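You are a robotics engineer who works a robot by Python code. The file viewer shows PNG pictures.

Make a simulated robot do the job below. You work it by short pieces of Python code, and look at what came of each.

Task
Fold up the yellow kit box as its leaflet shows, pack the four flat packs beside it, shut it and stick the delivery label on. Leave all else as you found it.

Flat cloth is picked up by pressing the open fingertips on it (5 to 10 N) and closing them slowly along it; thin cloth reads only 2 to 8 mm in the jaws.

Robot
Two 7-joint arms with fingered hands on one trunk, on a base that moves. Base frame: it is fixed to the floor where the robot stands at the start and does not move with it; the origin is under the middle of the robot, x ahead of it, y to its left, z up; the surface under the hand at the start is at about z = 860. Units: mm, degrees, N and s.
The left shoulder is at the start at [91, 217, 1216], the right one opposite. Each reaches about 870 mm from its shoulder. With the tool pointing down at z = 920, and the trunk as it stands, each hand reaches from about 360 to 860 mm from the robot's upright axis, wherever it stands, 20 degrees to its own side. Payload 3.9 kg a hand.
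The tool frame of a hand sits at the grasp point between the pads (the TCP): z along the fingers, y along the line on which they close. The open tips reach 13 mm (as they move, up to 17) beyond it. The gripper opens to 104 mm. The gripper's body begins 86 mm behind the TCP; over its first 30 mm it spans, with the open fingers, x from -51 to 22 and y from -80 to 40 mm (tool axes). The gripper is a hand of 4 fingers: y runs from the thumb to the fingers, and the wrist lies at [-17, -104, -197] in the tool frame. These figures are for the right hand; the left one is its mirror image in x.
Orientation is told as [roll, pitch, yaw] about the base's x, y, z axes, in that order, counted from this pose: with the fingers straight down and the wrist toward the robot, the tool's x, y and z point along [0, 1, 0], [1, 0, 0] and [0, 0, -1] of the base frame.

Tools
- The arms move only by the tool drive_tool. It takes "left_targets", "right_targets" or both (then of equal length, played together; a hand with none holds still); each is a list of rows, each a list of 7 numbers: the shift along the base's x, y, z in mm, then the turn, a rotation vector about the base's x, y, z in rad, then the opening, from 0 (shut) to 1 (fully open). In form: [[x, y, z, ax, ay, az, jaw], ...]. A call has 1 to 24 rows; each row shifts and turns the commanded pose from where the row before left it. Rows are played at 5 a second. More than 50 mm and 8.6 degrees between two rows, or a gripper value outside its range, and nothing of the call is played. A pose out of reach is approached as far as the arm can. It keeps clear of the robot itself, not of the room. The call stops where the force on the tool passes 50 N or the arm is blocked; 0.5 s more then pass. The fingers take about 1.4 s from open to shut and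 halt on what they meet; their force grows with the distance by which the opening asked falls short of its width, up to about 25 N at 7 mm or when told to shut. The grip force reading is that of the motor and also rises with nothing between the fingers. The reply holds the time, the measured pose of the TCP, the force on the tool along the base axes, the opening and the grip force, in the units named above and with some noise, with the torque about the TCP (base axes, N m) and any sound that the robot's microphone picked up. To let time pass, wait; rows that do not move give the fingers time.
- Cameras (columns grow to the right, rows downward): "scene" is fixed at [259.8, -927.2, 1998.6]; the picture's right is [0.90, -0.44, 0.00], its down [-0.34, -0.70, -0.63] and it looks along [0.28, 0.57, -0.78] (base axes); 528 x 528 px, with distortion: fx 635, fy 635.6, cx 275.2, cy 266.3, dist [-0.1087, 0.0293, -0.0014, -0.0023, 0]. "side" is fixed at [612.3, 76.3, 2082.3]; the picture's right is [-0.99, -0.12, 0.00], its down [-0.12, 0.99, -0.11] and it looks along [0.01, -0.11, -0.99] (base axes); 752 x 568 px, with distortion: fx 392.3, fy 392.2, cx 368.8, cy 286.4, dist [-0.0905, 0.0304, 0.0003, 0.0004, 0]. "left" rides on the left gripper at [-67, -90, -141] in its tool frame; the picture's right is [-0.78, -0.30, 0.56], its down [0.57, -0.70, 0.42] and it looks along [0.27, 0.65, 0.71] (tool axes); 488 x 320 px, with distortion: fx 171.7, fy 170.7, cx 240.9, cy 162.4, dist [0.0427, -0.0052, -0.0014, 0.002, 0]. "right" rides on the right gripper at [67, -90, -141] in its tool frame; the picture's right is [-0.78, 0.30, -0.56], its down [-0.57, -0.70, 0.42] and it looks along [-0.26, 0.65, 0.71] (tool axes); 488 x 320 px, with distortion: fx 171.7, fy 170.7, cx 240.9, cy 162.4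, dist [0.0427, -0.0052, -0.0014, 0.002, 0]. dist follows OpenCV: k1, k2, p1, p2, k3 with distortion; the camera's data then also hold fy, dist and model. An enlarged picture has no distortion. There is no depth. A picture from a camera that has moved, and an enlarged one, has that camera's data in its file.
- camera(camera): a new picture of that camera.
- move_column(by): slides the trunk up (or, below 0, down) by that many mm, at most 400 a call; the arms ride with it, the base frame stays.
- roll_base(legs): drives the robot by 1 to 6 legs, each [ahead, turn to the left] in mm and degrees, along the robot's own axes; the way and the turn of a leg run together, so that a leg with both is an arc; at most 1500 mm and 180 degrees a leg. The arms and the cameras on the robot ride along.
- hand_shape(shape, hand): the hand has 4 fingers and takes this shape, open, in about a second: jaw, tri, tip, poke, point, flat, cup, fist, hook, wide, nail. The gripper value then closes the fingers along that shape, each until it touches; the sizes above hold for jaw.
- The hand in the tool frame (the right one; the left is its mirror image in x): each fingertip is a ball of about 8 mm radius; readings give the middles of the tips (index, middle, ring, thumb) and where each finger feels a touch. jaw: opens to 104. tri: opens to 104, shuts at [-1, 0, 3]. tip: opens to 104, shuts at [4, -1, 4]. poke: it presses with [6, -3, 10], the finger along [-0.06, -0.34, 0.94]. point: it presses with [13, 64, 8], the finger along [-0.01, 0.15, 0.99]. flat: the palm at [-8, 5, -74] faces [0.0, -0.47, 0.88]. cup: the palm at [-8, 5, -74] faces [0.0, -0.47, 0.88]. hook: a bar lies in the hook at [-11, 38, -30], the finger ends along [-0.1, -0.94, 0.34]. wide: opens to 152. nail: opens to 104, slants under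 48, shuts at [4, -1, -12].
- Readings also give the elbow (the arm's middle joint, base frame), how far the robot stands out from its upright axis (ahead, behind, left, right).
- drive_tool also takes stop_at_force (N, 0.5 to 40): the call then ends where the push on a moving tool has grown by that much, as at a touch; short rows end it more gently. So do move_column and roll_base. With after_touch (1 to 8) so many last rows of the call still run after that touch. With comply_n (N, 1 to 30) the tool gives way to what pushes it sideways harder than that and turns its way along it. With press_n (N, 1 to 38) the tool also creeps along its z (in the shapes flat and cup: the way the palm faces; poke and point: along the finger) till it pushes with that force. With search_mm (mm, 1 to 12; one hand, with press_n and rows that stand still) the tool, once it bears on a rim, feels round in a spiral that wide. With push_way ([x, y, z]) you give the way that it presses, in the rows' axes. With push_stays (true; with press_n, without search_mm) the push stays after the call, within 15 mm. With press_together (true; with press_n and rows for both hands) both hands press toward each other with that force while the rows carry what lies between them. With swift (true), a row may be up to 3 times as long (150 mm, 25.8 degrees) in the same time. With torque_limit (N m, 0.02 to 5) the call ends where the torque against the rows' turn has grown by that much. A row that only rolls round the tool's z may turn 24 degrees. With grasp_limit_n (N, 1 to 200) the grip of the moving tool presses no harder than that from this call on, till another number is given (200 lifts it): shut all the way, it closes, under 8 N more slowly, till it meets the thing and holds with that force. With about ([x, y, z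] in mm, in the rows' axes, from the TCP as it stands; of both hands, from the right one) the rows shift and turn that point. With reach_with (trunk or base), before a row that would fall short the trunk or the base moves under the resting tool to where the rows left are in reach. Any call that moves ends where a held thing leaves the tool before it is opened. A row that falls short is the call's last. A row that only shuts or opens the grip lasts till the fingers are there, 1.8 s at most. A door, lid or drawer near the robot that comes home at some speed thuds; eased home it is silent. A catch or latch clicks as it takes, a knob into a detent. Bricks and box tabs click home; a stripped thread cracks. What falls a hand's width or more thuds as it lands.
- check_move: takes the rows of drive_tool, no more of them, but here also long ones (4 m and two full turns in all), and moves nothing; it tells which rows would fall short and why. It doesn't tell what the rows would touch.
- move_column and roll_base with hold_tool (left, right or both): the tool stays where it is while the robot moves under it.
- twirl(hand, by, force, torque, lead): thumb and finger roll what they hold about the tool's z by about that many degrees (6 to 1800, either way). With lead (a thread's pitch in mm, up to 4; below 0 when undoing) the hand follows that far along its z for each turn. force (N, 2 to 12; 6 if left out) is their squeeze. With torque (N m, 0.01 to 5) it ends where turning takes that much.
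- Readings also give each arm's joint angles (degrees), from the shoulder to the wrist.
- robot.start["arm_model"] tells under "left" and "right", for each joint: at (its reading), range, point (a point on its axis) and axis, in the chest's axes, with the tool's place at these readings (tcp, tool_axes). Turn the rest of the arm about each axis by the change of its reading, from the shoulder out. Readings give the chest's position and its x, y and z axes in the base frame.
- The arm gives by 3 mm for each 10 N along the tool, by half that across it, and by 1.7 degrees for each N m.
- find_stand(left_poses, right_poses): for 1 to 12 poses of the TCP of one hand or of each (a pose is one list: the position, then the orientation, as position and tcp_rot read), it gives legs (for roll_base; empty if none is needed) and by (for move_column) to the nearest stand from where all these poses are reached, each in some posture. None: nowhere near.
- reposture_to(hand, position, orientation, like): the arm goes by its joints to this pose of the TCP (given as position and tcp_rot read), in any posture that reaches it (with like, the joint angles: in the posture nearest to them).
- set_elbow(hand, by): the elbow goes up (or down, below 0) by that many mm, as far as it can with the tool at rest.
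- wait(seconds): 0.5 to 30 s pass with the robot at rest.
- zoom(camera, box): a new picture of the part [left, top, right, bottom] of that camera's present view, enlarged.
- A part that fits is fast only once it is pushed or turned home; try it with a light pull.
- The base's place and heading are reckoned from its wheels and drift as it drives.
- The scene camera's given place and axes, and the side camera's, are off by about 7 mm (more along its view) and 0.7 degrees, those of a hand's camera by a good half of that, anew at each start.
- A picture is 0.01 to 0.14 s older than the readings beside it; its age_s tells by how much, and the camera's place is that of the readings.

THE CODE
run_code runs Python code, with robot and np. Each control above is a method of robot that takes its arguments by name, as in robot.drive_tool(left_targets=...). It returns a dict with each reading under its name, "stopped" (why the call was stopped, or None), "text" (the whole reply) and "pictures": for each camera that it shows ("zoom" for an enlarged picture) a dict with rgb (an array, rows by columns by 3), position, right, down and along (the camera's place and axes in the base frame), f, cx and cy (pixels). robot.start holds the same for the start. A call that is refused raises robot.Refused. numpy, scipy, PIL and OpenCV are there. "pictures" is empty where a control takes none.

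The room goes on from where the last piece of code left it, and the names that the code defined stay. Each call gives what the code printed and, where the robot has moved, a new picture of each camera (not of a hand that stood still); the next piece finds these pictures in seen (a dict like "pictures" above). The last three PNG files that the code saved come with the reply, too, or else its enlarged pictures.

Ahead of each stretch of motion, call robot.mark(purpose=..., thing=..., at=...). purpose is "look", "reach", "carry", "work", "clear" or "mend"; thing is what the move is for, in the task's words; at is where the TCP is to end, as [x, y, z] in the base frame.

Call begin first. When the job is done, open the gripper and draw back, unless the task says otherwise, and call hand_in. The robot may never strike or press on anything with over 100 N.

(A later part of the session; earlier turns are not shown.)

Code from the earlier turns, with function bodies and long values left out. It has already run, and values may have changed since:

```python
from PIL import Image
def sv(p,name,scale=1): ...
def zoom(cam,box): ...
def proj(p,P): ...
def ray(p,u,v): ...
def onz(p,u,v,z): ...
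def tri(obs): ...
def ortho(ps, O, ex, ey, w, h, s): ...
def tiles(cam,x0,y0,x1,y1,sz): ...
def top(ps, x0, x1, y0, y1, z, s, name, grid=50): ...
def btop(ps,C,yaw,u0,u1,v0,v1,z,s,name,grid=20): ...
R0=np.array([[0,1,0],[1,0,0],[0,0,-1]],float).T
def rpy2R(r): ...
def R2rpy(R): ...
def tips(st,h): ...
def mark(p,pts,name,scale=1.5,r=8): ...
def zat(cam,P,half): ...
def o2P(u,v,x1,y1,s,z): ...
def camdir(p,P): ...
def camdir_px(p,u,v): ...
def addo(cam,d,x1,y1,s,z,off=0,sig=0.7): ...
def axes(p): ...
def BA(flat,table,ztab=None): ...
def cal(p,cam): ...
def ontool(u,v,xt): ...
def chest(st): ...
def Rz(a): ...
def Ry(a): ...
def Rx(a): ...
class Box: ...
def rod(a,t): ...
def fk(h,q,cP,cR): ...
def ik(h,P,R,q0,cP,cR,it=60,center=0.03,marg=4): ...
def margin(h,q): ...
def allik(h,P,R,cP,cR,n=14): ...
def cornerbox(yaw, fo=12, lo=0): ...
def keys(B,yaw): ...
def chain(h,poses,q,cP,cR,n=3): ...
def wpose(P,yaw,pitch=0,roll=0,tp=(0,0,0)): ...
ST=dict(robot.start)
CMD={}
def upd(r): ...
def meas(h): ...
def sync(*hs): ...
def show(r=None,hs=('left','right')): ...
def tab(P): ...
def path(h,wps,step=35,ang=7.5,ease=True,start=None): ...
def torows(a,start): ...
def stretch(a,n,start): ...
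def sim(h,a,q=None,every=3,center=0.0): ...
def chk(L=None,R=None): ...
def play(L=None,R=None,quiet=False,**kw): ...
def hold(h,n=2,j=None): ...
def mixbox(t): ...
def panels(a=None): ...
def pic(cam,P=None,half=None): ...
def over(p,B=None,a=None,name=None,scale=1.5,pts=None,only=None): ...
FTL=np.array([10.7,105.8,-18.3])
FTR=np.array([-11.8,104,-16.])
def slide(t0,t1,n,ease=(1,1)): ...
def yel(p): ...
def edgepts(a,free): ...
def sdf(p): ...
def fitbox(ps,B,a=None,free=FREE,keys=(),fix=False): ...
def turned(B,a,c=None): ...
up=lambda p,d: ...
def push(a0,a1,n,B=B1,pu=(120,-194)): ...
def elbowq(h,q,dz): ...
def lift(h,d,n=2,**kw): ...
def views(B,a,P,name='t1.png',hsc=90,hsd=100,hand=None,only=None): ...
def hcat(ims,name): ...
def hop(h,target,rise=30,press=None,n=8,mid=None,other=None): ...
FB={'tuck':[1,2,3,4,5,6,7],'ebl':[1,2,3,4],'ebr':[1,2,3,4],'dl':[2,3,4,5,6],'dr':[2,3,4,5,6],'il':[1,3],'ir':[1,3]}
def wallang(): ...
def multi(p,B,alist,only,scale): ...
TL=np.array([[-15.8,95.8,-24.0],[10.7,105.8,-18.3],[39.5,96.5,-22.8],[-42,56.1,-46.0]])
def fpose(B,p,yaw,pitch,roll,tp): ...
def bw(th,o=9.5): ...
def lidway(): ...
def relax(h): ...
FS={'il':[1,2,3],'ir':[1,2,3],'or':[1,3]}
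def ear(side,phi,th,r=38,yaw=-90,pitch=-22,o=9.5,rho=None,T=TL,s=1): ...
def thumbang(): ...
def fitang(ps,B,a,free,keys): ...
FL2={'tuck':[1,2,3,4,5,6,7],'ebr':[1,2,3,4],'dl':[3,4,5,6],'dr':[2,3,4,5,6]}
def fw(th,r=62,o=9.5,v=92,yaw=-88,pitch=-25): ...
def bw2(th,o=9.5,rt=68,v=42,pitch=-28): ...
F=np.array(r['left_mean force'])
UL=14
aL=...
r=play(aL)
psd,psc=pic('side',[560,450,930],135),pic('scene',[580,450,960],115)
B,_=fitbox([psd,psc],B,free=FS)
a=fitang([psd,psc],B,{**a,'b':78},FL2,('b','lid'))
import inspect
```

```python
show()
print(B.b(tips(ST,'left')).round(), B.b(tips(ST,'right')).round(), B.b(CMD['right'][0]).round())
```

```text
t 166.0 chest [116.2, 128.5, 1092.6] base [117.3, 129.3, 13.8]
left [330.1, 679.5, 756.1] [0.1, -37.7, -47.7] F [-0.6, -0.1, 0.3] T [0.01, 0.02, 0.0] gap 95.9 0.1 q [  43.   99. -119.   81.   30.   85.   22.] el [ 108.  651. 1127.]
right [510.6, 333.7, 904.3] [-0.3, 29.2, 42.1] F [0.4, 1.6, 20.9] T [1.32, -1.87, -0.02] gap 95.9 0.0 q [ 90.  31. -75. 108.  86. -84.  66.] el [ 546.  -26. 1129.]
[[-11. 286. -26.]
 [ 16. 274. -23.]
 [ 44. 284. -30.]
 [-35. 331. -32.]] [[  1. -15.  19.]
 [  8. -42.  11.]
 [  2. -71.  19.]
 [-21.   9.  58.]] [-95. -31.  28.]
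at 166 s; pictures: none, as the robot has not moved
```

```python
def sidep(th,pitch,r=157,o=9.5,u=16,s=1,tp=FTL,yaw=-90):
    t=np.radians(th);v=118+r*np.cos(t)+o*np.sin(t);z=1.5+r*np.sin(t)-o*np.cos(t)
    return B.pose((u,v*s,z),yaw*s,pitch,0,tp)
wps=[sidep(th,p) for th,p in((0,-38),(15,-38),(30,-37),(45,-35),(60,-32),(75,-28),(90,-22),(100,-16))]
aL=path('left',wps,step=20)
print(len(aL));q=sim('left',aL,every=2)
w2=[B.pose((16,v,z),-90,p,0,FTL) for v,z,p in((78,158,-12),(58,163,-10),(36,156,-8),(26,135,-8),(20,110,-8),(25,85,-5),(45,60,10))]
q=sim('left',path('left',w2,step=20,start=aL[-1]),q,every=2)
```

```text
16
  l 0 [329. 680. 766.] [  43.  101. -118.   82.   30.   86.   23.] e 0 el [ 105.  649. 1133.] wr [205. 841. 857.]
  l 2 [331. 678. 804.] [  46.  107. -117.   86.   26.   85.   27.] e 0 el [  87.  642. 1158.] wr [206. 840. 894.]
  l 4 [336. 672. 840.] [  49.  114. -115.   92.   22.   82.   32.] e 0 el [  68.  632. 1180.] wr [212. 833. 933.]
  l 6 [347. 661. 874.] [  51.  120. -111.   97.   18.   79.   38.] e 0 el [  49.  619. 1198.] wr [224. 820. 973.]
  l 8 [361. 645. 905.] [  53.  125. -106.  103.   14.   74.   45.] e 0 el [  33.  606. 1212.] wr [ 242.  800. 1011.]
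  l 10 [380. 624. 931.] [  55.  128. -101.  108.   10.   69.   52.] e 0 el [  22.  596. 1222.] wr [ 264.  776. 1047.]
  l 12 [401. 601. 951.] [ 56. 130. -94. 113.   5.  63.  61.] e 0 el [  17.  590. 1228.] wr [ 292.  745. 1082.]
  l 14 [424. 576. 966.] [ 55. 130. -85. 116.  -4.  56.  74.] e 0 el [  21.  590. 1232.] wr [ 328.  707. 1119.]
  l 15 [431. 569. 970.] [ 54. 130. -82. 117.  -7.  55.  79.] e 0 el [  24.  591. 1233.] wr [ 339.  694. 1130.]
  l 0 [437. 562. 973.] [ 54. 129. -79. 117. -10.  54.  83.] e 0 el [  28.  593. 1233.] wr [ 349.  683. 1139.]
  l 2 [461. 535. 985.] [ 52. 125. -69. 117. -19.  52.  97.] e 0 el [  46.  604. 1228.] wr [ 383.  646. 1162.]
  l 4 [477. 518. 961.] [ 50. 120. -67. 117. -24.  48. 102.] e 0 el [  64.  617. 1215.] wr [ 401.  626. 1141.]
  l 6 [479. 516. 921.] [ 48. 116. -68. 117. -28.  44. 102.] e 0 el [  76.  626. 1204.] wr [ 407.  620. 1105.]
  l 8 [466. 530. 918.] [ 48. 113. -61. 114. -46.  53. 119.] e 0 el [  87.  631. 1197.] wr [ 422.  603. 1124.]
  l 9 [461. 536. 919.] [ 49. 112. -60. 113. -51.  57. 124.] e 0 el [  91.  632. 1195.] wr [ 427.  598. 1131.]
at 166 s; pictures: none, as the robot has not moved
```

```python
print([j['range'] for j in robot.start['arm_model']['left']['joints']] if 'joints' in robot.start['arm_model']['left'] else robot.start['arm_model']['left'])
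full=aL+path('left',w2,step=20,start=aL[-1])
chk(L=full)
# stage B poses (jaw shape): thumb outside, fingers inside
for p in (-50,-25,0):
    P,R=B.pose((0,110,50),-90,p,0,(0,0,0));cP,cR=chest(ST)
    q,e,pts=ik('left',P,R,np.array([50,120,-70,117,-20,50,95.]),cP,cR,center=0.0,marg=2);print(p,q.round(),round(e),pts[3].round(),pts[5].round())
```

```text
{'at': [88.43, 63.29, -62.23, 94.96, -106.35, 80.19, -128.05], 'range': [[-66.0, 170.0], [-23.0, 147.0], [-147.0, 147.0], [2.0, 144.0], [-164.0, 164.0], [-115.0, 115.0], [-172.0, 172.0]], 'point': [[69.8, 153.6, 0.1], [90.3, 217.2, 19.2], [150.4, 277.4, 36.1], [310.1, 396.5, 82.9], [396.4, 330.6, 114.3], [493.9, 112.9, 138.3], [527.0, 112.9, 94.4]], 'axis': [[0.0001, -0.9554, -0.2955], [0.0272, -0.2954, 0.955], [-0.693, -0.6941, -0.1949], [0.3116, -0.0446, -0.9492], [-0.5877, 0.7759, -0.2294], [0.6287, 0.6164, 0.4741], [-0.6019, -0.0002, 0.7986]], 'slides': [False, False, False, False, False, False, False], 'tcp': [598.4, 96.1, -58.2], 'tool_axes': [[-0.0002, 1.0, 0.0], [1.0, 0.0002, 0.0001], [0.0001, 0.0, -1.0]]}
every row is in reach
left fingertips at the last pose, as now bent (base frame): [[515.0, 452.0, 927.0], [542.0, 463.0, 920.0], [554.0, 490.0, 923.0], [473.0, 461.0, 957.0]]
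-50 [  54.  111. -100.  121.   35.   57.   31.] 0 [  83.  636. 1179.] [351. 673. 955.]
-25 [ 52. 117. -86. 123.   6.  39.  64.] 0 [  68.  625. 1200.] [ 378.  644. 1043.]
0 [ 47. 110. -62. 115. -43.  46. 117.] 0 [  96.  636. 1188.] [ 427.  590. 1106.]
at 166 s; pictures: scene, side
```

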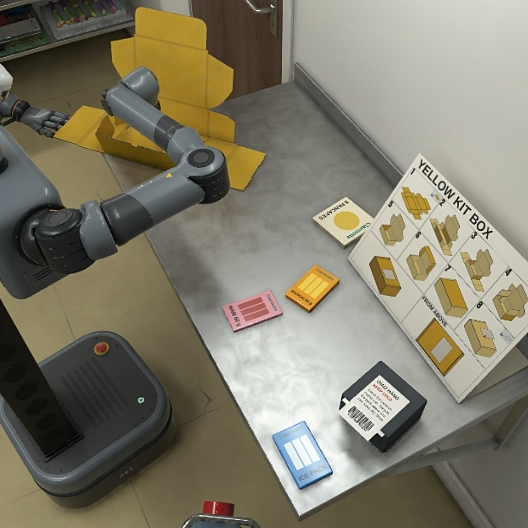

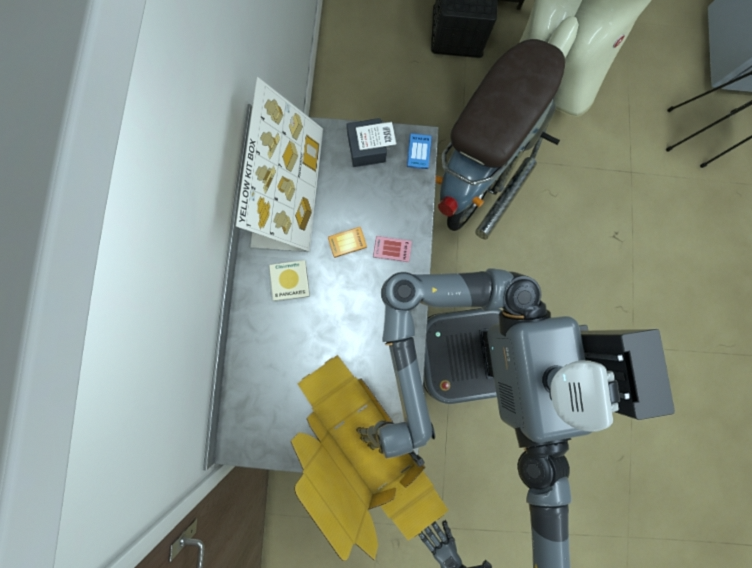

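```python
robot.mark(purpose='work',thing='left side wall of the kit box',at=aL[-1][0].round().tolist())
r=play(L=aL)
show(hs=('right',))
print(B.b(tips(ST,'left')).round())
a.update(ol=92,il=16,efl=90,ebl=90)
views(B,a,B.w([0,100,70]),'t1.png',hand='left',hsc=80,hsd=80)
```

```text
* left_touch [None, [10.3, 114.2, -17.7], None, None]
  * right_still pressing with 20
  * right_touch [None, [-11.8, 111.3, -16.9], None, None]
  * left joints allow a turn about the tool's z of [290.0, -50.0]
t 169.6 chest [115.7, 129.1, 1090.4] base [117.3, 129.3, 13.8]
left [431.4, 567.1, 970.8] [0.0, -16.2, -47.8] F [-0.5, 0.3, -0.3] T [-0.07, -0.06, 0.07] gap 95.9 0.0 q [ 54. 130. -81. 116.  -7.  55.  79.] el [  27.  594. 1232.]
t 169.6 chest [115.7, 129.1, 1090.4] base [117.3, 129.3, 13.8]
right [510.2, 333.5, 904.2] [-0.2, 29.2, 42.0] F [1.1, 0.0, 19.9] T [1.28, -1.75, -0.07] gap 95.9 0.1 q [ 90.  31. -75. 108.  86. -84.  66.] el [ 546.  -26. 1129.]
[[-12. 110. 161.]
 [ 15. 100. 160.]
 [ 42. 110. 157.]
 [-36. 154. 172.]]
at 170 s; pictures: scene, left, side, t1.png
```

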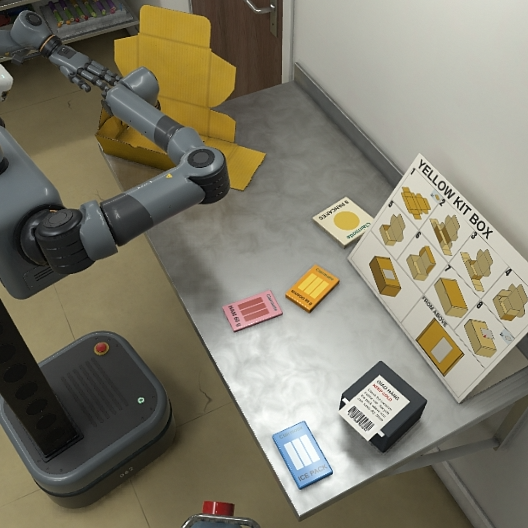

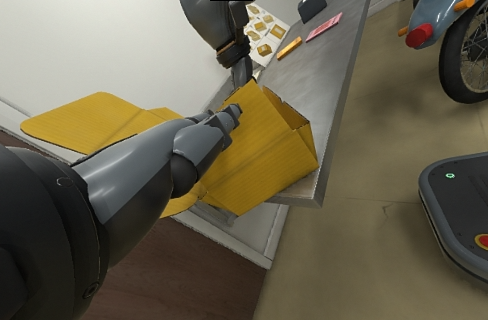

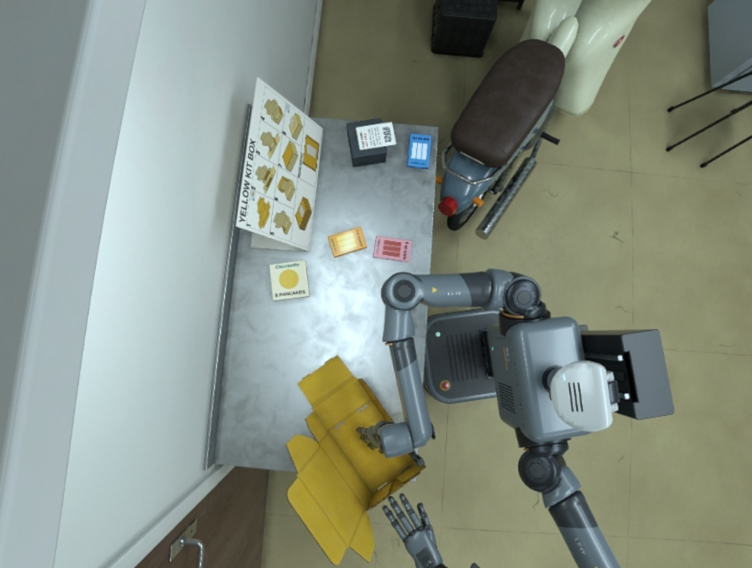

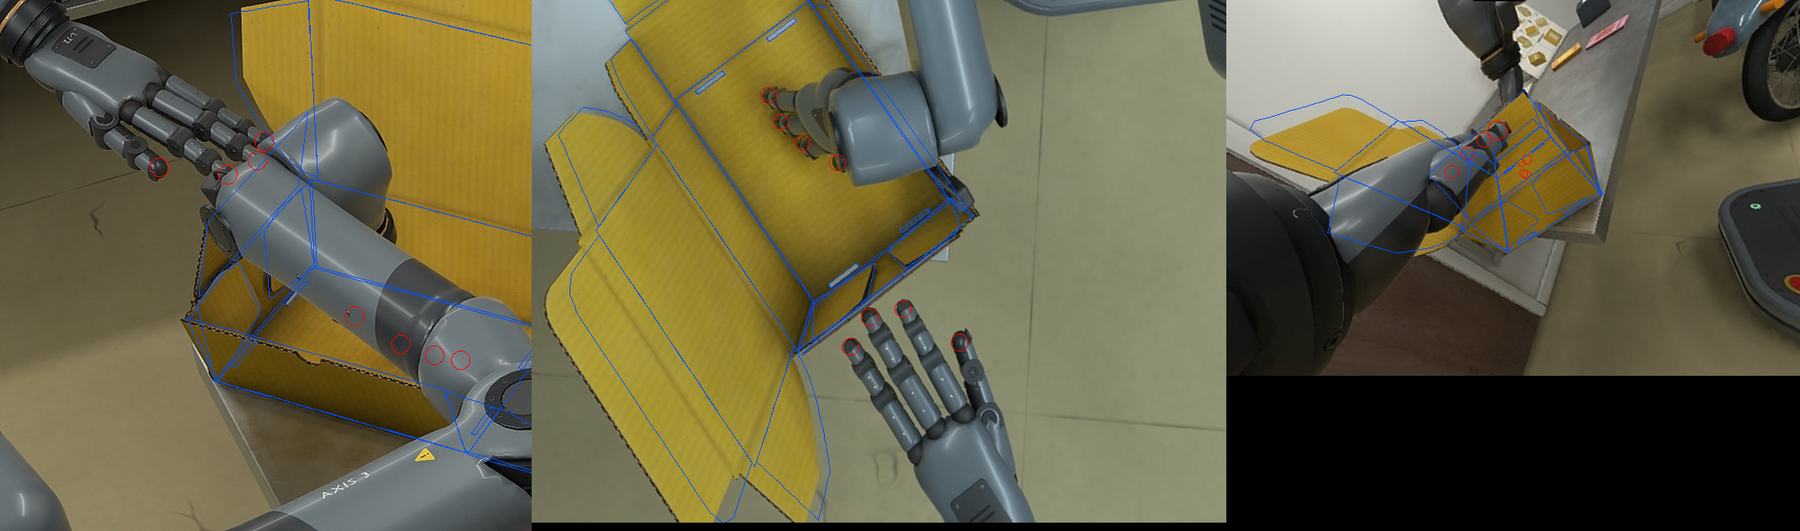

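```python
psd=pic('side',B.w([60,60,70]),130);psc=pic('scene',B.w([60,40,120]),130)
a['b']=73
a=fitang([psd,psc],B,a,FL2,('b','lid'))
pl=pic('left');zl=pic('left',B.w([0,110,80]),70)
a=fitang([zl],B,a,{'il':[3],'ol':[3,1]},('ol','il'))
hcat([over(psd,B,a,scale=1.0),over(zl,B,a,scale=1.5)],'t1.png')
z1=pic('side',B.w([0,105,70]),48);z2=pic('scene',B.w([-20,100,60]),48)
hcat([Image.fromarray(z1['rgb']),Image.fromarray(z2['rgb']),Image.fromarray(zl['rgb'])],'t2.png')
```

```text
angles {'b': 72.9, 'lid': -0.7}
angles {'ol': 72.9, 'il': 1.0}
at 170 s; pictures: t1.png, t2.png
```

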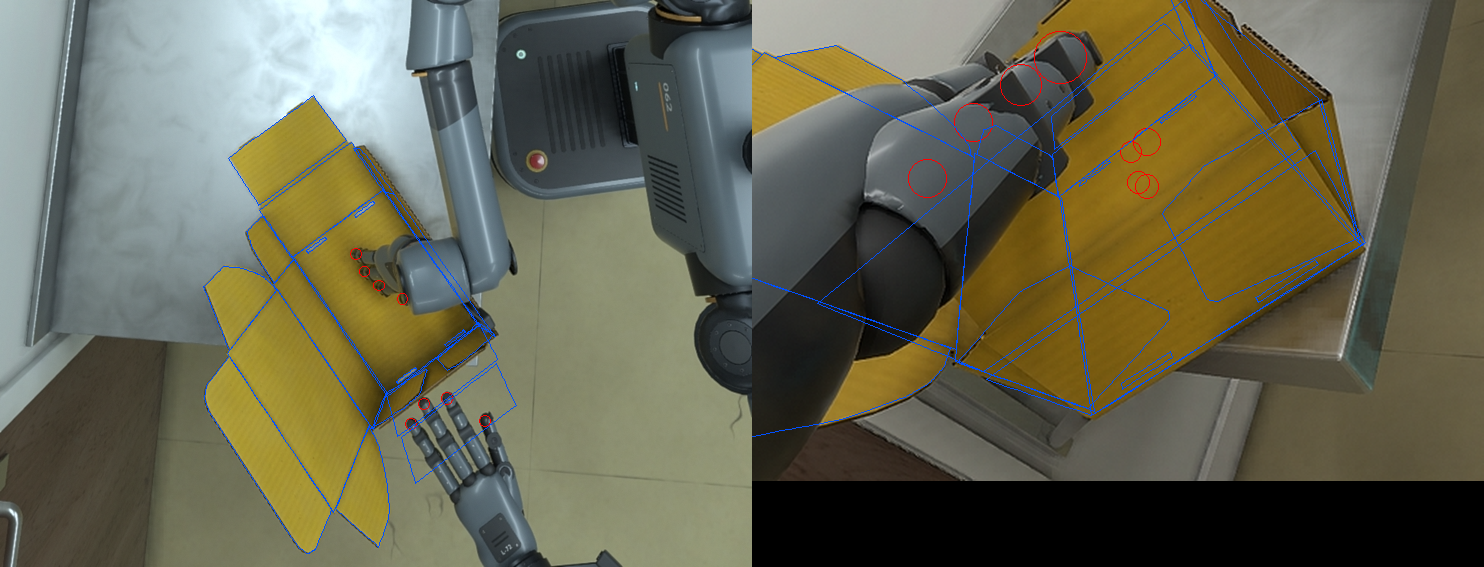

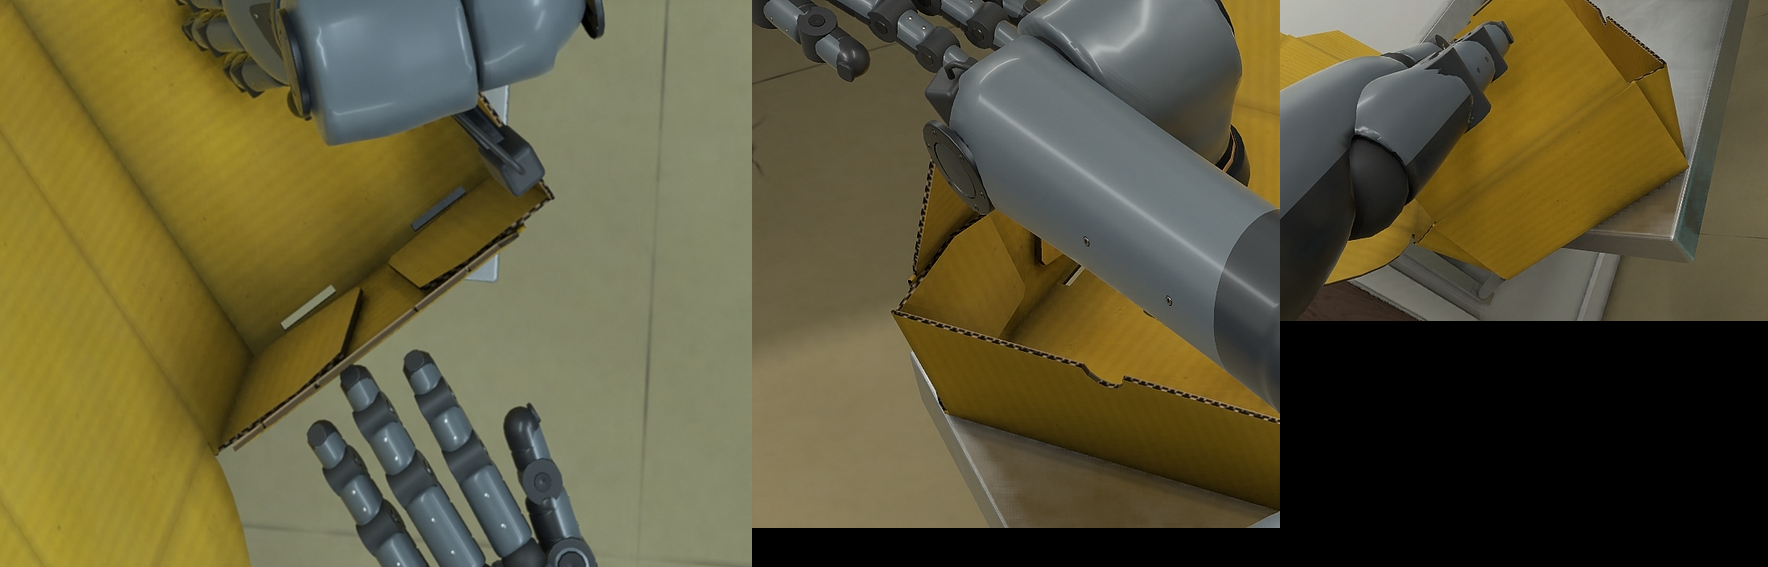

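```python
a.update(ol=95,il=10)
w2=[B.pose((16,v,z),-90,p,0,FTL) for v,z,p in((87,163,-18),(73,167,-21),(56,168,-23),(45,165,-22),(44,155,-19),(36,140,-16))]
aL=path('left',w2,step=11)
print(len(aL))
robot.mark(purpose='work',thing='left inner wall of the kit box',at=aL[-1][0].round().tolist())
r=play(L=aL)
print(B.b(tips(ST,'left')).round())
a.update(ol=92,il=50)
z1=pic('side',B.w([0,95,70]),55);z2=pic('scene',B.w([-20,100,80]),55);zl=pic('left',B.w([0,110,80]),90)
hcat([over(z,B,a,scale=1,only=('ol','il','efl','ebl')) for z in(z1,z2,zl)],'t2.png')
```

```text
8
  * left_touch [[-17.1, 95.2, -19.1], [11.1, 95.7, -19.5], [39.4, 99.0, -19.1], None]
  * right_still pressing with 20
  * right_touch [None, [-10.7, 110.0, -15.4], None, None]
  * left joints allow a turn about the tool's z of [290.0, -60.0]
t 171.8 chest [115.6, 128.8, 1090.4] base [117.3, 129.3, 13.8]
left [475.0, 521.2, 953.4] [0.2, -16.5, -47.6] F [0.4, -0.4, 2.1] T [-0.15, -0.11, -0.01] gap 0.0 0.0 q [ 54. 122. -77. 120. -10.  45.  85.] el [  54.  614. 1216.]
[[-11.  47. 146.]
 [ 18.  36. 143.]
 [ 45.  45. 149.]
 [-35.  91. 155.]]
at 172 s; pictures: scene, left, side, t2.png
```

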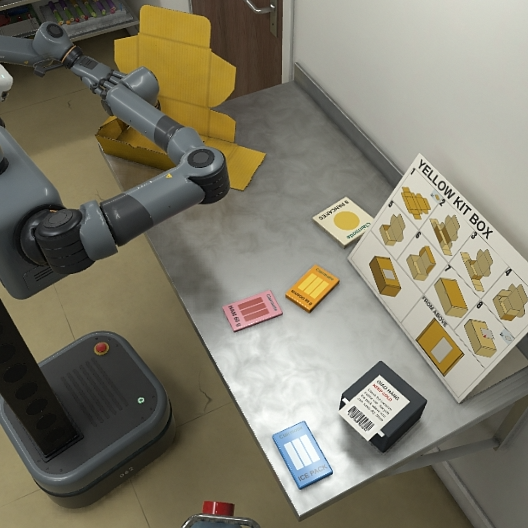

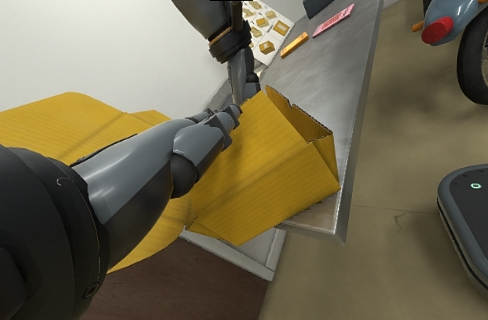

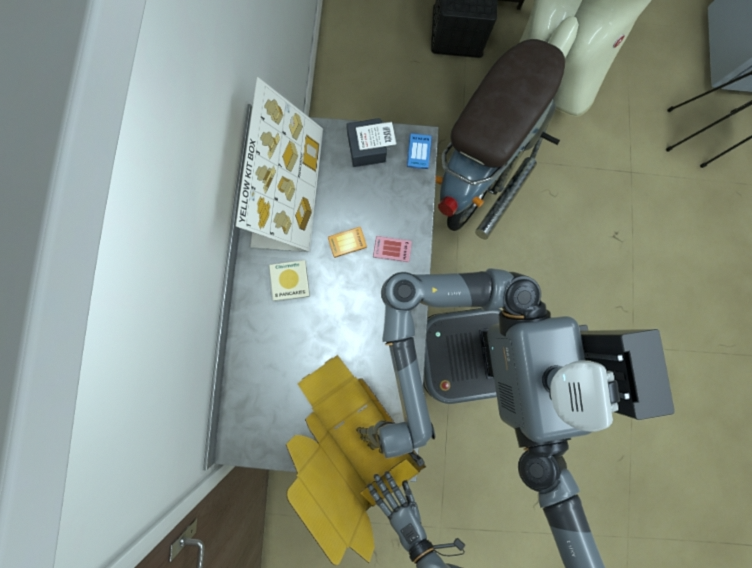

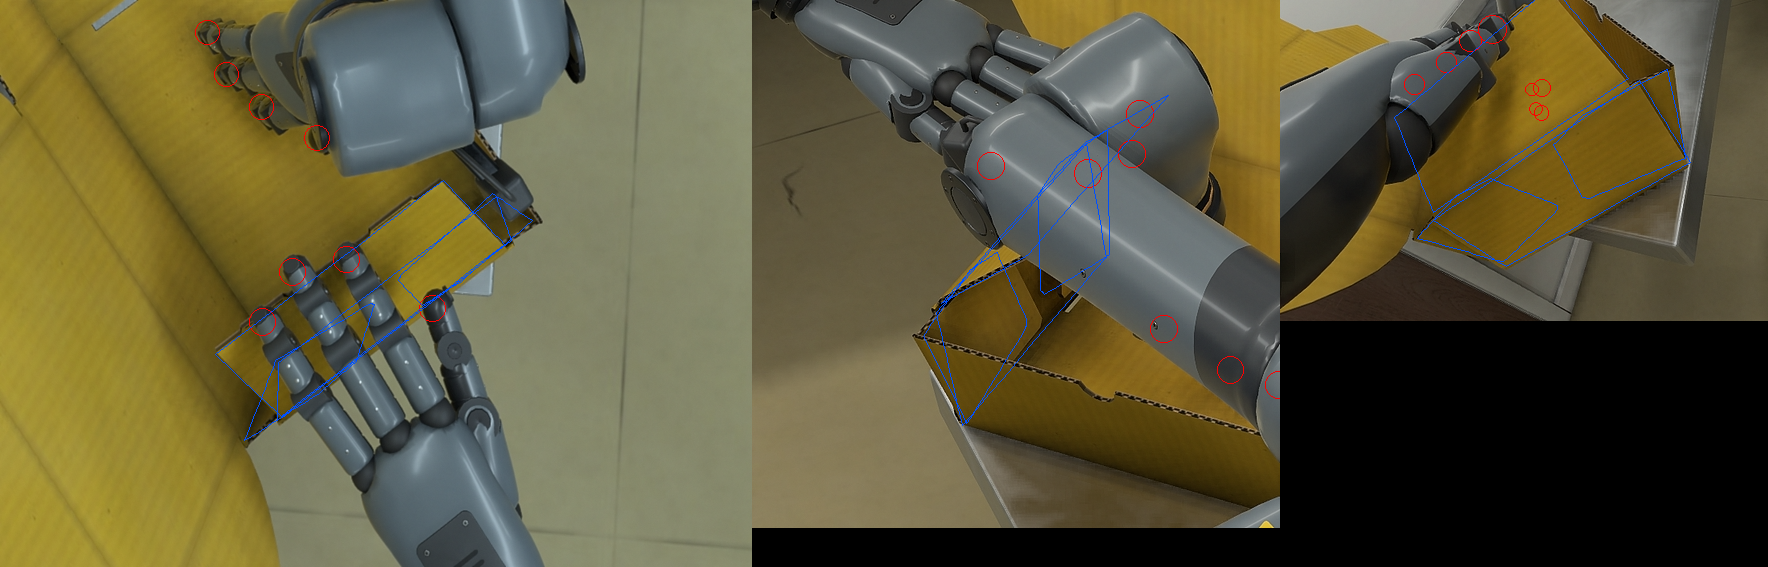

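```python
w2=[B.pose((16,v,z),-90,p,0,FTL) for v,z,p in((26,120,-14),(21,90,-6),(25,59,8),(35,38,20))]
aL=path('left',w2,step=14)
print(len(aL))
robot.mark(purpose='work',thing='left inner wall of the kit box',at=aL[-1][0].round().tolist())
r=play(L=aL,stop_at_force=9)
print(B.b(tips(ST,'left')).round())
a.update(ol=91,il=122)
psd=pic('side',B.w([60,60,70]),130);psc=pic('scene',B.w([60,40,120]),130)
a['b']=80;a=fitang([psd,psc],B,a,FL2,('b','lid'))
z1=pic('side',B.w([0,95,70]),55);z2=pic('scene',B.w([-20,100,80]),55);zl=pic('left',B.w([0,110,60]),90)
hcat([over(z,B,a,scale=1,only=('ol','il','f','b')) for z in(z1,z2,zl)],'t2.png')
```

```text
7
  dev left [ 12.9 -14.2  12.6] 29.2
STOPPED: stopped in row 4 (left hand): the force on the tool changed by as much as was asked; the commanded pose now lies on the row's line, as far along as the tool got
  * left_touch [[-16.3, 92.8, -18.8], None, [38.7, 95.7, -18.3], None]
  * right_still pressing with 20
  * right_touch [None, [-11.1, 110.9, -15.5], None, None]
  * left joints allow a turn about the tool's z of [300.0, -60.0]
  * stopped in row 4 (left hand) the force on the tool changed by as much as was asked; the commanded pose now lies on the row's line, as far along as the tool got
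t 173.9 chest [115.5, 128.7, 1090.4] base [117.3, 129.4, 13.8]
left [481.4, 513.2, 928.6] [0.5, -9.2, -47.6] F [0.2, -1.2, 5.1] T [-0.33, -0.36, -0.04] gap 96.4 0.1 q [ 50. 117. -71. 118. -23.  43.  98.] el [  74.  623. 1205.]
[[-11.  31. 109.]
 [ 17.  21. 106.]
 [ 44.  31. 108.]
 [-36.  74. 124.]]
angles {'b': 74.1, 'lid': -0.9}
at 174 s; pictures: scene, left, side, t2.png
```

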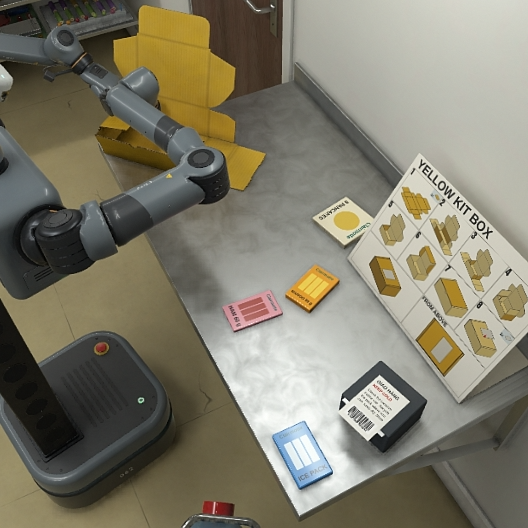

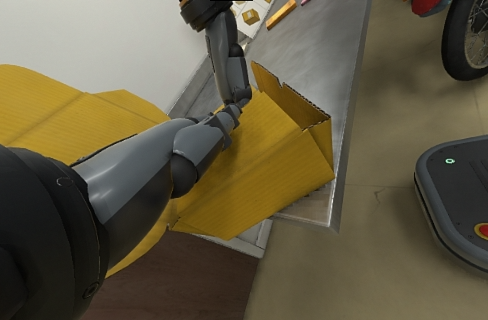

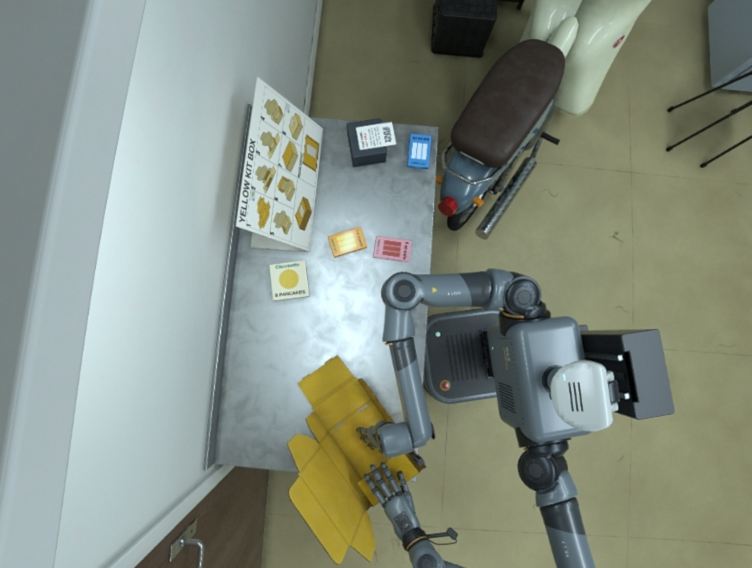

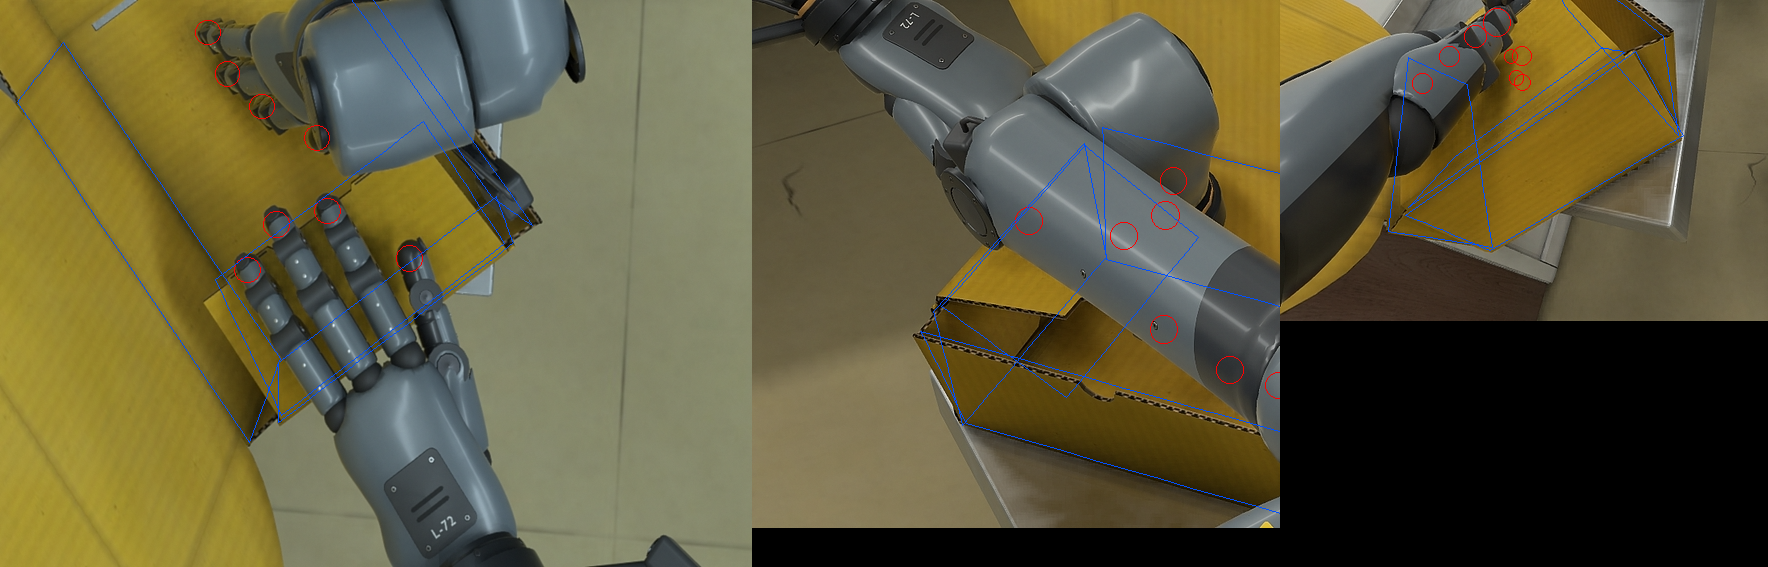

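```python
a.update(ol=91,il=80,ebl=100,efl=98)
z1=pic('scene',B.w([-60,100,70]),28);z2=pic('left',B.w([-70,110,70]),35);z3=pic('left',B.w([85,110,60]),35);z4=pic('side',B.w([75,100,80]),26)
hcat([over(z,B,a,scale=1,pts=[],only=('ol','il','efl','ebl')) for z in(z1,z2,z3)],'t1.png')
hcat([Image.fromarray(z['rgb']) for z in(z1,z2,z3)],'t2.png')
hcat([Image.fromarray(z4['rgb']),over(z4,B,a,scale=1,pts=[],only=('ol','il','efl','ebl','b'))],'t3.png')
print(r['text'])
```

```text
t: 173.9
left_position: [481.4, 513.2, 928.6]
left_tcp_rot: [0.5, -9.2, -47.6]
left_contact_force: [0.2, -1.2, 5.1]
left_torque: [-0.33, -0.36, -0.04]
left_finger_gap: 96.4
left_grasp_force: 0.1
left_shape: flat
left_fingertips: [[-16.0, 95.2, -24.2], [11.7, 105.0, -19.8], [39.0, 95.8, -22.9], [-40.7, 56.0, -46.9]]
left_touch: [[-16.3, 92.8, -18.8], -, [38.7, 95.7, -18.3], -]
left_joint angles: [49.7, 117.1, -70.8, 117.6, -23.4, 43.0, 97.6]
left_elbow: [73.7, 623.0, 1205.1]
right_position: [510.1, 333.2, 904.3]
right_tcp_rot: [-0.3, 29.2, 42.1]
right_contact_force: [0.2, 1.8, 19.9]
right_still pressing with: 20
right_torque: [1.31, -1.69, 0.06]
right_finger_gap: 95.9
right_grasp_force: 0.1
right_shape: flat
right_fingertips: [[15.7, 95.5, -23.7], [-10.6, 106.5, -19.6], [-39.4, 96.9, -24.1], [39.9, 56.9, -47.1]]
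right_touch: [-, [-11.1, 110.9, -15.5], -, -]
right_joint angles: [90.1, 31.0, -74.8, 107.6, 86.4, -84.5, 66.4]
right_elbow: [545.2, -24.9, 1132.8]
left joints allow a turn about the tool's z of: [300.0, -60.0]
trunk travel left (down, up): [-544.0, 396.0]
robot x, y, heading: [117.3, 129.4, 13.8]
stands out: [543.0, 235.0, 559.0, 312.0]
chest position: [115.5, 128.7, 1090.4]
chest axes: [[0.9712, 0.2382, 0.0024], [-0.2382, 0.9712, 0.0006], [-0.0022, -0.0011, 1.0]]
stopped in row 4 (left hand): the force on the tool changed by as much as was asked; the commanded pose now lies on the row's line, as far along as the tool got
at 174 s; pictures: t1.png, t2.png, t3.png
```

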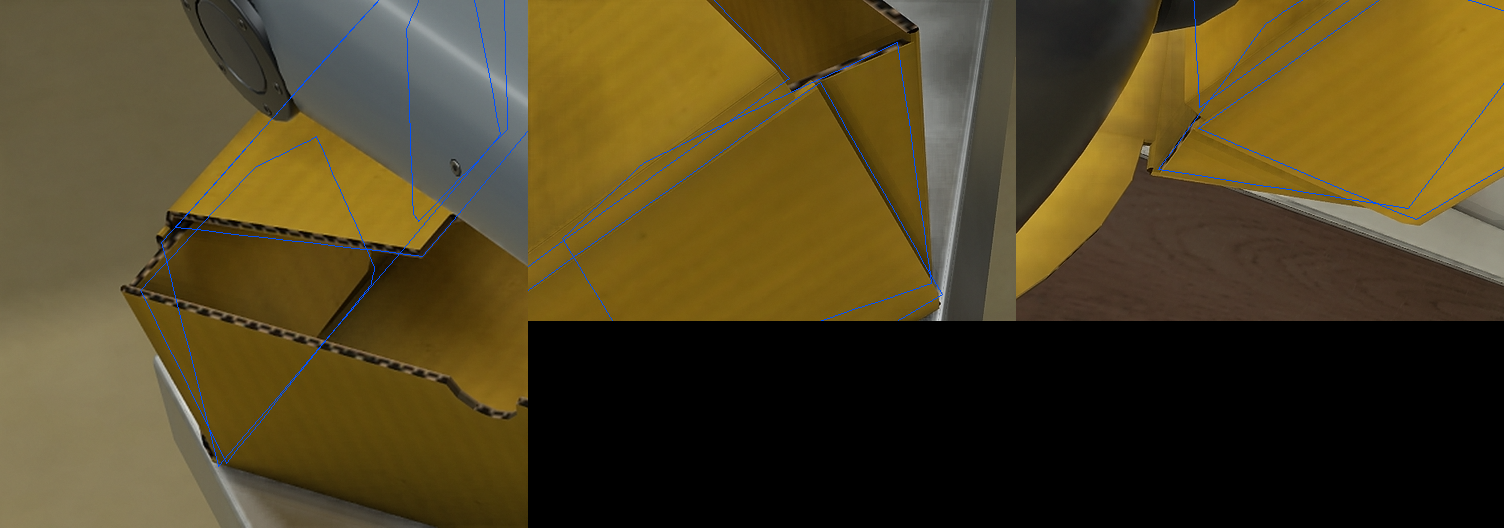

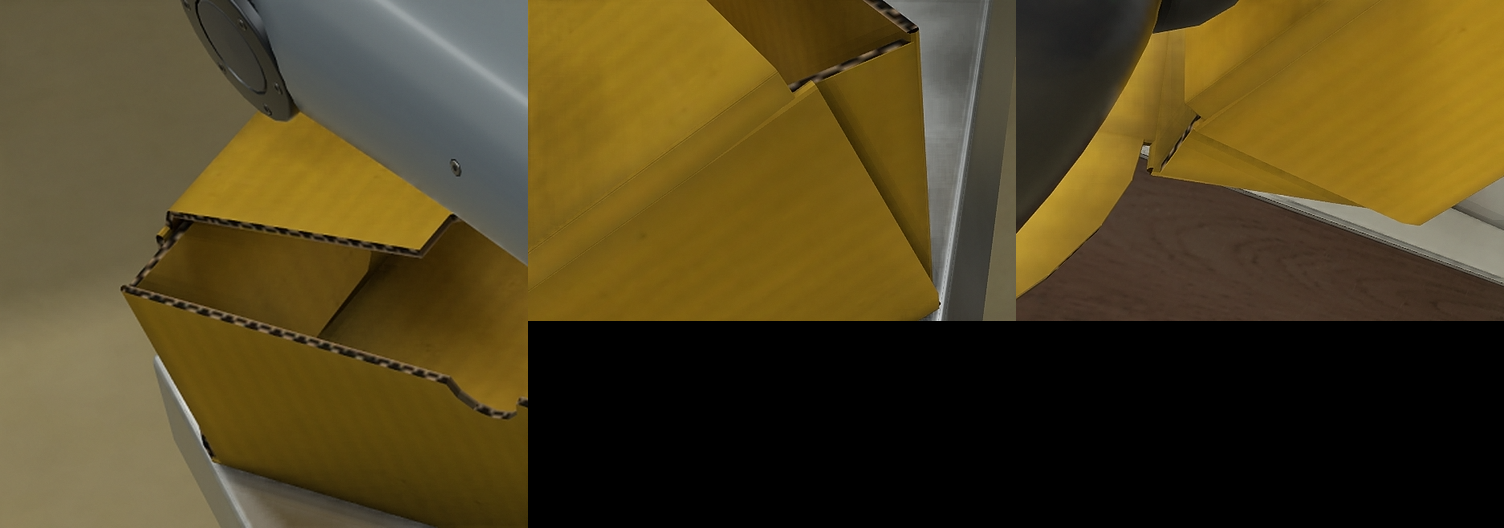

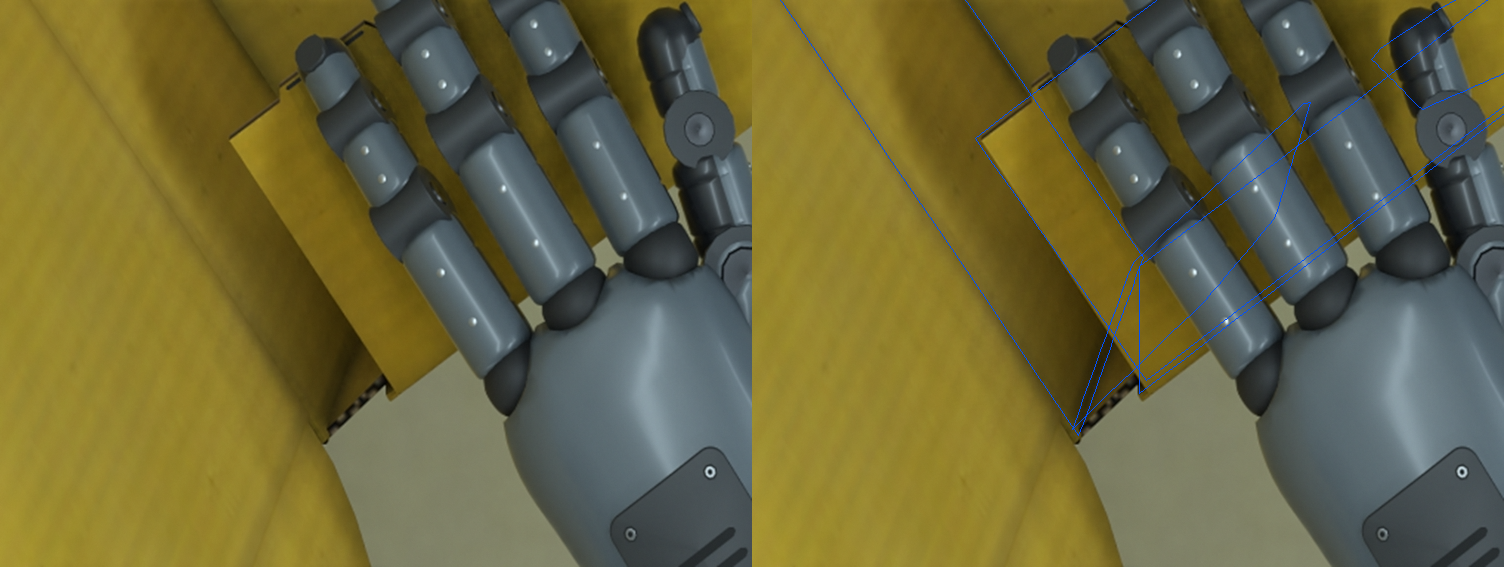

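```python
def walls(show_=False):
    global a
    psd=pic('side',B.w([60,60,70]),130);psc=pic('scene',B.w([60,40,120]),130)
    a=fitang([psd,psc],B,a,FL2,('b','lid'))
    a=fitang([psd,psc],B,a,{'efr':[1,2,3,4]},('f',))
    if show_: hcat([over(psd,B,a,scale=1.1),over(psc,B,a,scale=1.2)],'t1.png')
walls()
r=play(L=hold('left',12),press_n=7,push_way=[0,0,-1])
print(B.b(tips(ST,'left')).round())
walls(True)
```

```text
angles {'b': 74.1, 'lid': -0.8}
angles {'f': 74.0}
  * left_mean force [0.46, -0.86, 5.5]
  * left_touch [[-16.6, 93.6, -19.2], None, [39.7, 96.1, -17.6], None]
  * right_mean force [1.08, 1.12, 19.68]
  * right_still pressing with 20
  * right_touch [None, [-11.2, 111.6, -16.0], None, None]
  * left joints allow a turn about the tool's z of [300.0, -60.0]
t 177.1 chest [115.3, 129.1, 1091.1] base [117.3, 129.4, 13.8]
left [482.2, 513.6, 925.2] [0.4, -9.0, -47.6] F [1.2, -2.1, 6.5] T [-0.32, -0.36, -0.06] gap 96.4 0.1 q [ 49. 117. -71. 118. -24.  42.  97.] el [  75.  624. 1202.]
[[-11.  31. 105.]
 [ 18.  21. 102.]
 [ 45.  29. 104.]
 [-35.  73. 121.]]
angles {'b': 74.2, 'lid': -0.6}
angles {'f': 74.0}
at 177 s; pictures: scene, left, side, t1.png
```

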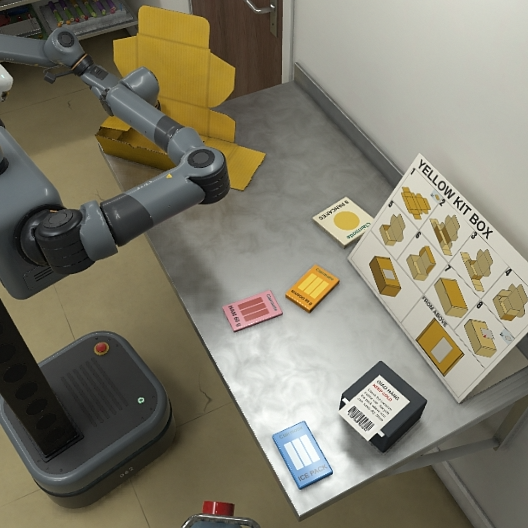

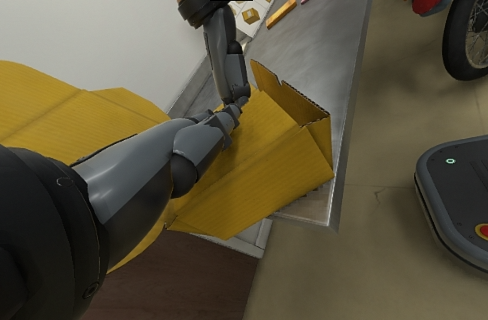

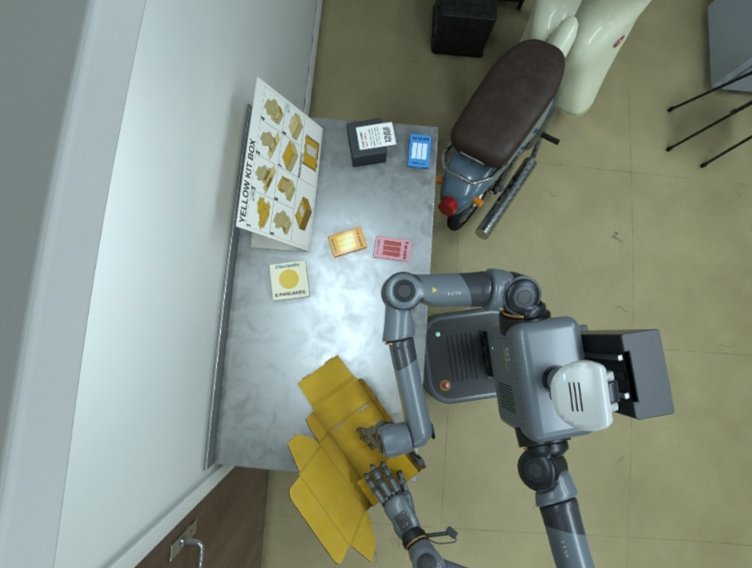

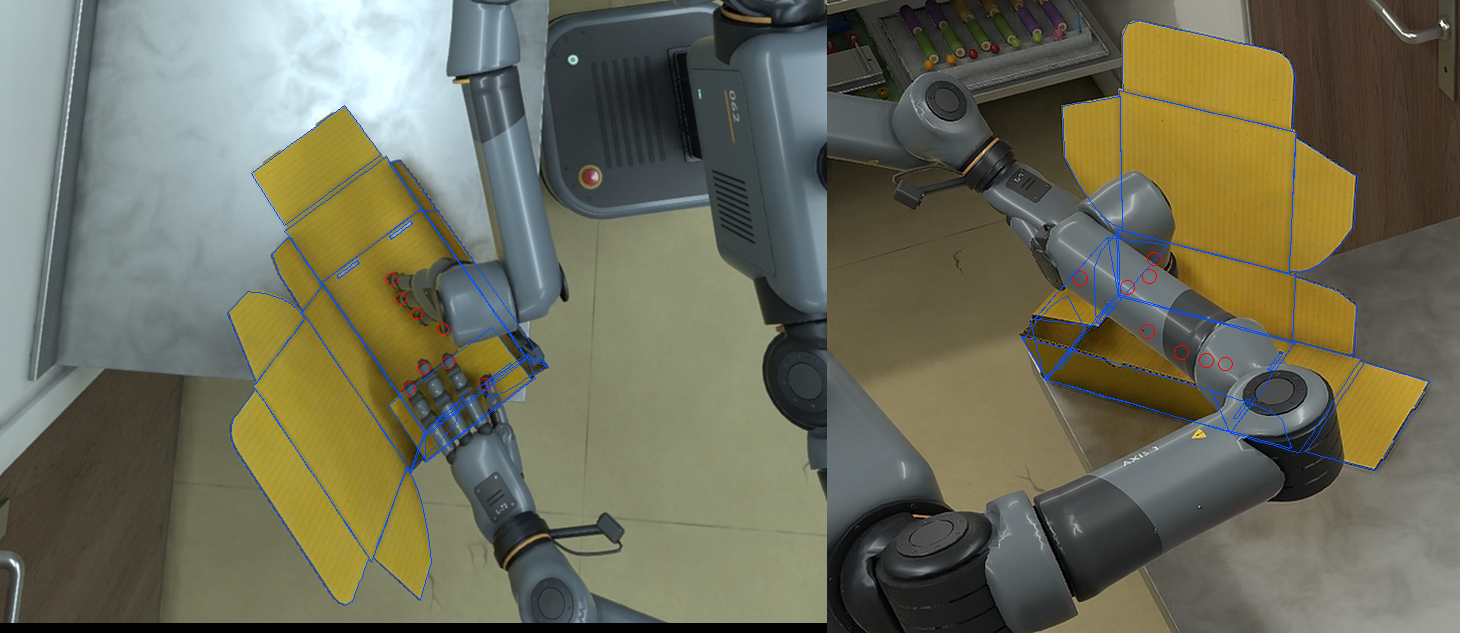

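```python
a.update(ol=91,il=82)
def jawp(T,F,w,yaw=0,Bx=None,roll=0,zo=5):
    """T,F: (s,z) of thumb and finger centres, s along the hand's heading; w: sideways place of TCP (to the hand's left)"""
    Bx=Bx or B;T=np.array(T,float);F=np.array(F,float);d=F-T;j=(np.linalg.norm(d)-17)/102;p=-np.degrees(np.arctan2(d[1],d[0]));m=(T+F)/2
    P,R=Bx.pose(Rz(yaw)@np.array([m[0],w,m[1]]),yaw,p,roll,(0,0,zo));return P,R,float(np.clip(j,0,1))
relax('right')
print(B.b(CMD['right'][0]).round(),B.b(meas('right')[0]).round())
sync('right')
w1=[B.pose((4,-42,50),0,26,0,FTR),B.pose((12,-35,120),0,10,0,FTR),B.pose((-78,-15,140),0,-10,0)]
aR=path('right',w1,step=35);q=sim('right',aR,every=2)
w2=[jawp((-122,95),(-42,130),15),jawp((-118,70),(-47,108),33),jawp((-94,66),(-47,92),33),jawp((-93,45),(-48,49),47)]
a2=path('right',w2,step=20,start=aR[-1]);q=sim('right',a2,q,every=1)
```

```text
[-96. -31.  40.] [-95. -31.  45.]
  r 0 [509. 333. 925.] [ 91.  33. -73. 109.  87. -85.  67.] e 0 el [ 543.  -33. 1141.] wr [ 519.  319. 1147.]
  r 2 [507. 337. 971.] [ 94.  38. -70. 119.  80. -83.  73.] e 0 el [ 541.  -55. 1163.] wr [ 482.  292. 1189.]
  r 4 [507. 346. 992.] [ 94.  42. -72. 127.  66. -79.  81.] e 0 el [ 539.  -73. 1169.] wr [ 445.  266. 1191.]
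  r 6 [512. 356. 999.] [ 93.  43. -75. 132.  51. -77.  87.] e 0 el [ 540.  -80. 1164.] wr [ 422.  251. 1174.]
  r 0 [505. 361. 994.] [ 93.  42. -78. 133.  44. -78.  91.] e 0 el [ 541.  -76. 1159.] wr [ 407.  249. 1161.]
  r 1 [493. 370. 983.] [ 92.  39. -83. 135.  32. -80.  97.] e 0 el [ 543.  -65. 1148.] wr [ 383.  246. 1133.]
  r 2 [483. 378. 970.] [ 91.  36. -87. 135.  22. -82. 101.] e 0 el [ 544.  -52. 1136.] wr [ 364.  246. 1105.]
  r 3 [475. 386. 955.] [ 90.  33. -91. 134.  16. -84. 105.] e 0 el [ 544.  -38. 1124.] wr [ 351.  250. 1081.]
  r 4 [478. 391. 948.] [ 89.  32. -93. 132.  13. -83. 105.] e 0 el [ 544.  -34. 1120.] wr [ 352.  253. 1071.]
  r 5 [483. 395. 943.] [ 89.  31. -93. 131.  12. -82. 106.] e 0 el [ 544.  -33. 1117.] wr [ 357.  257. 1064.]
  r 6 [483. 399. 935.] [ 90.  31. -90. 129.  21. -80. 102.] e 0 el [ 544.  -28. 1121.] wr [ 368.  271. 1077.]
  r 7 [482. 402. 927.] [ 90.  30. -88. 127.  31. -79.  99.] e 0 el [ 543.  -22. 1124.] wr [ 380.  286. 1088.]
  r 8 [479. 405. 917.] [ 91.  28. -85. 124.  40. -78.  95.] e 0 el [ 541.  -13. 1126.] wr [ 391.  303. 1095.]
  r 9 [475. 407. 911.] [ 91.  27. -84. 122.  44. -78.  93.] e 0 el [ 540.   -7. 1126.] wr [ 397.  313. 1097.]
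at 177 s; pictures: none, as the robot has not moved
```

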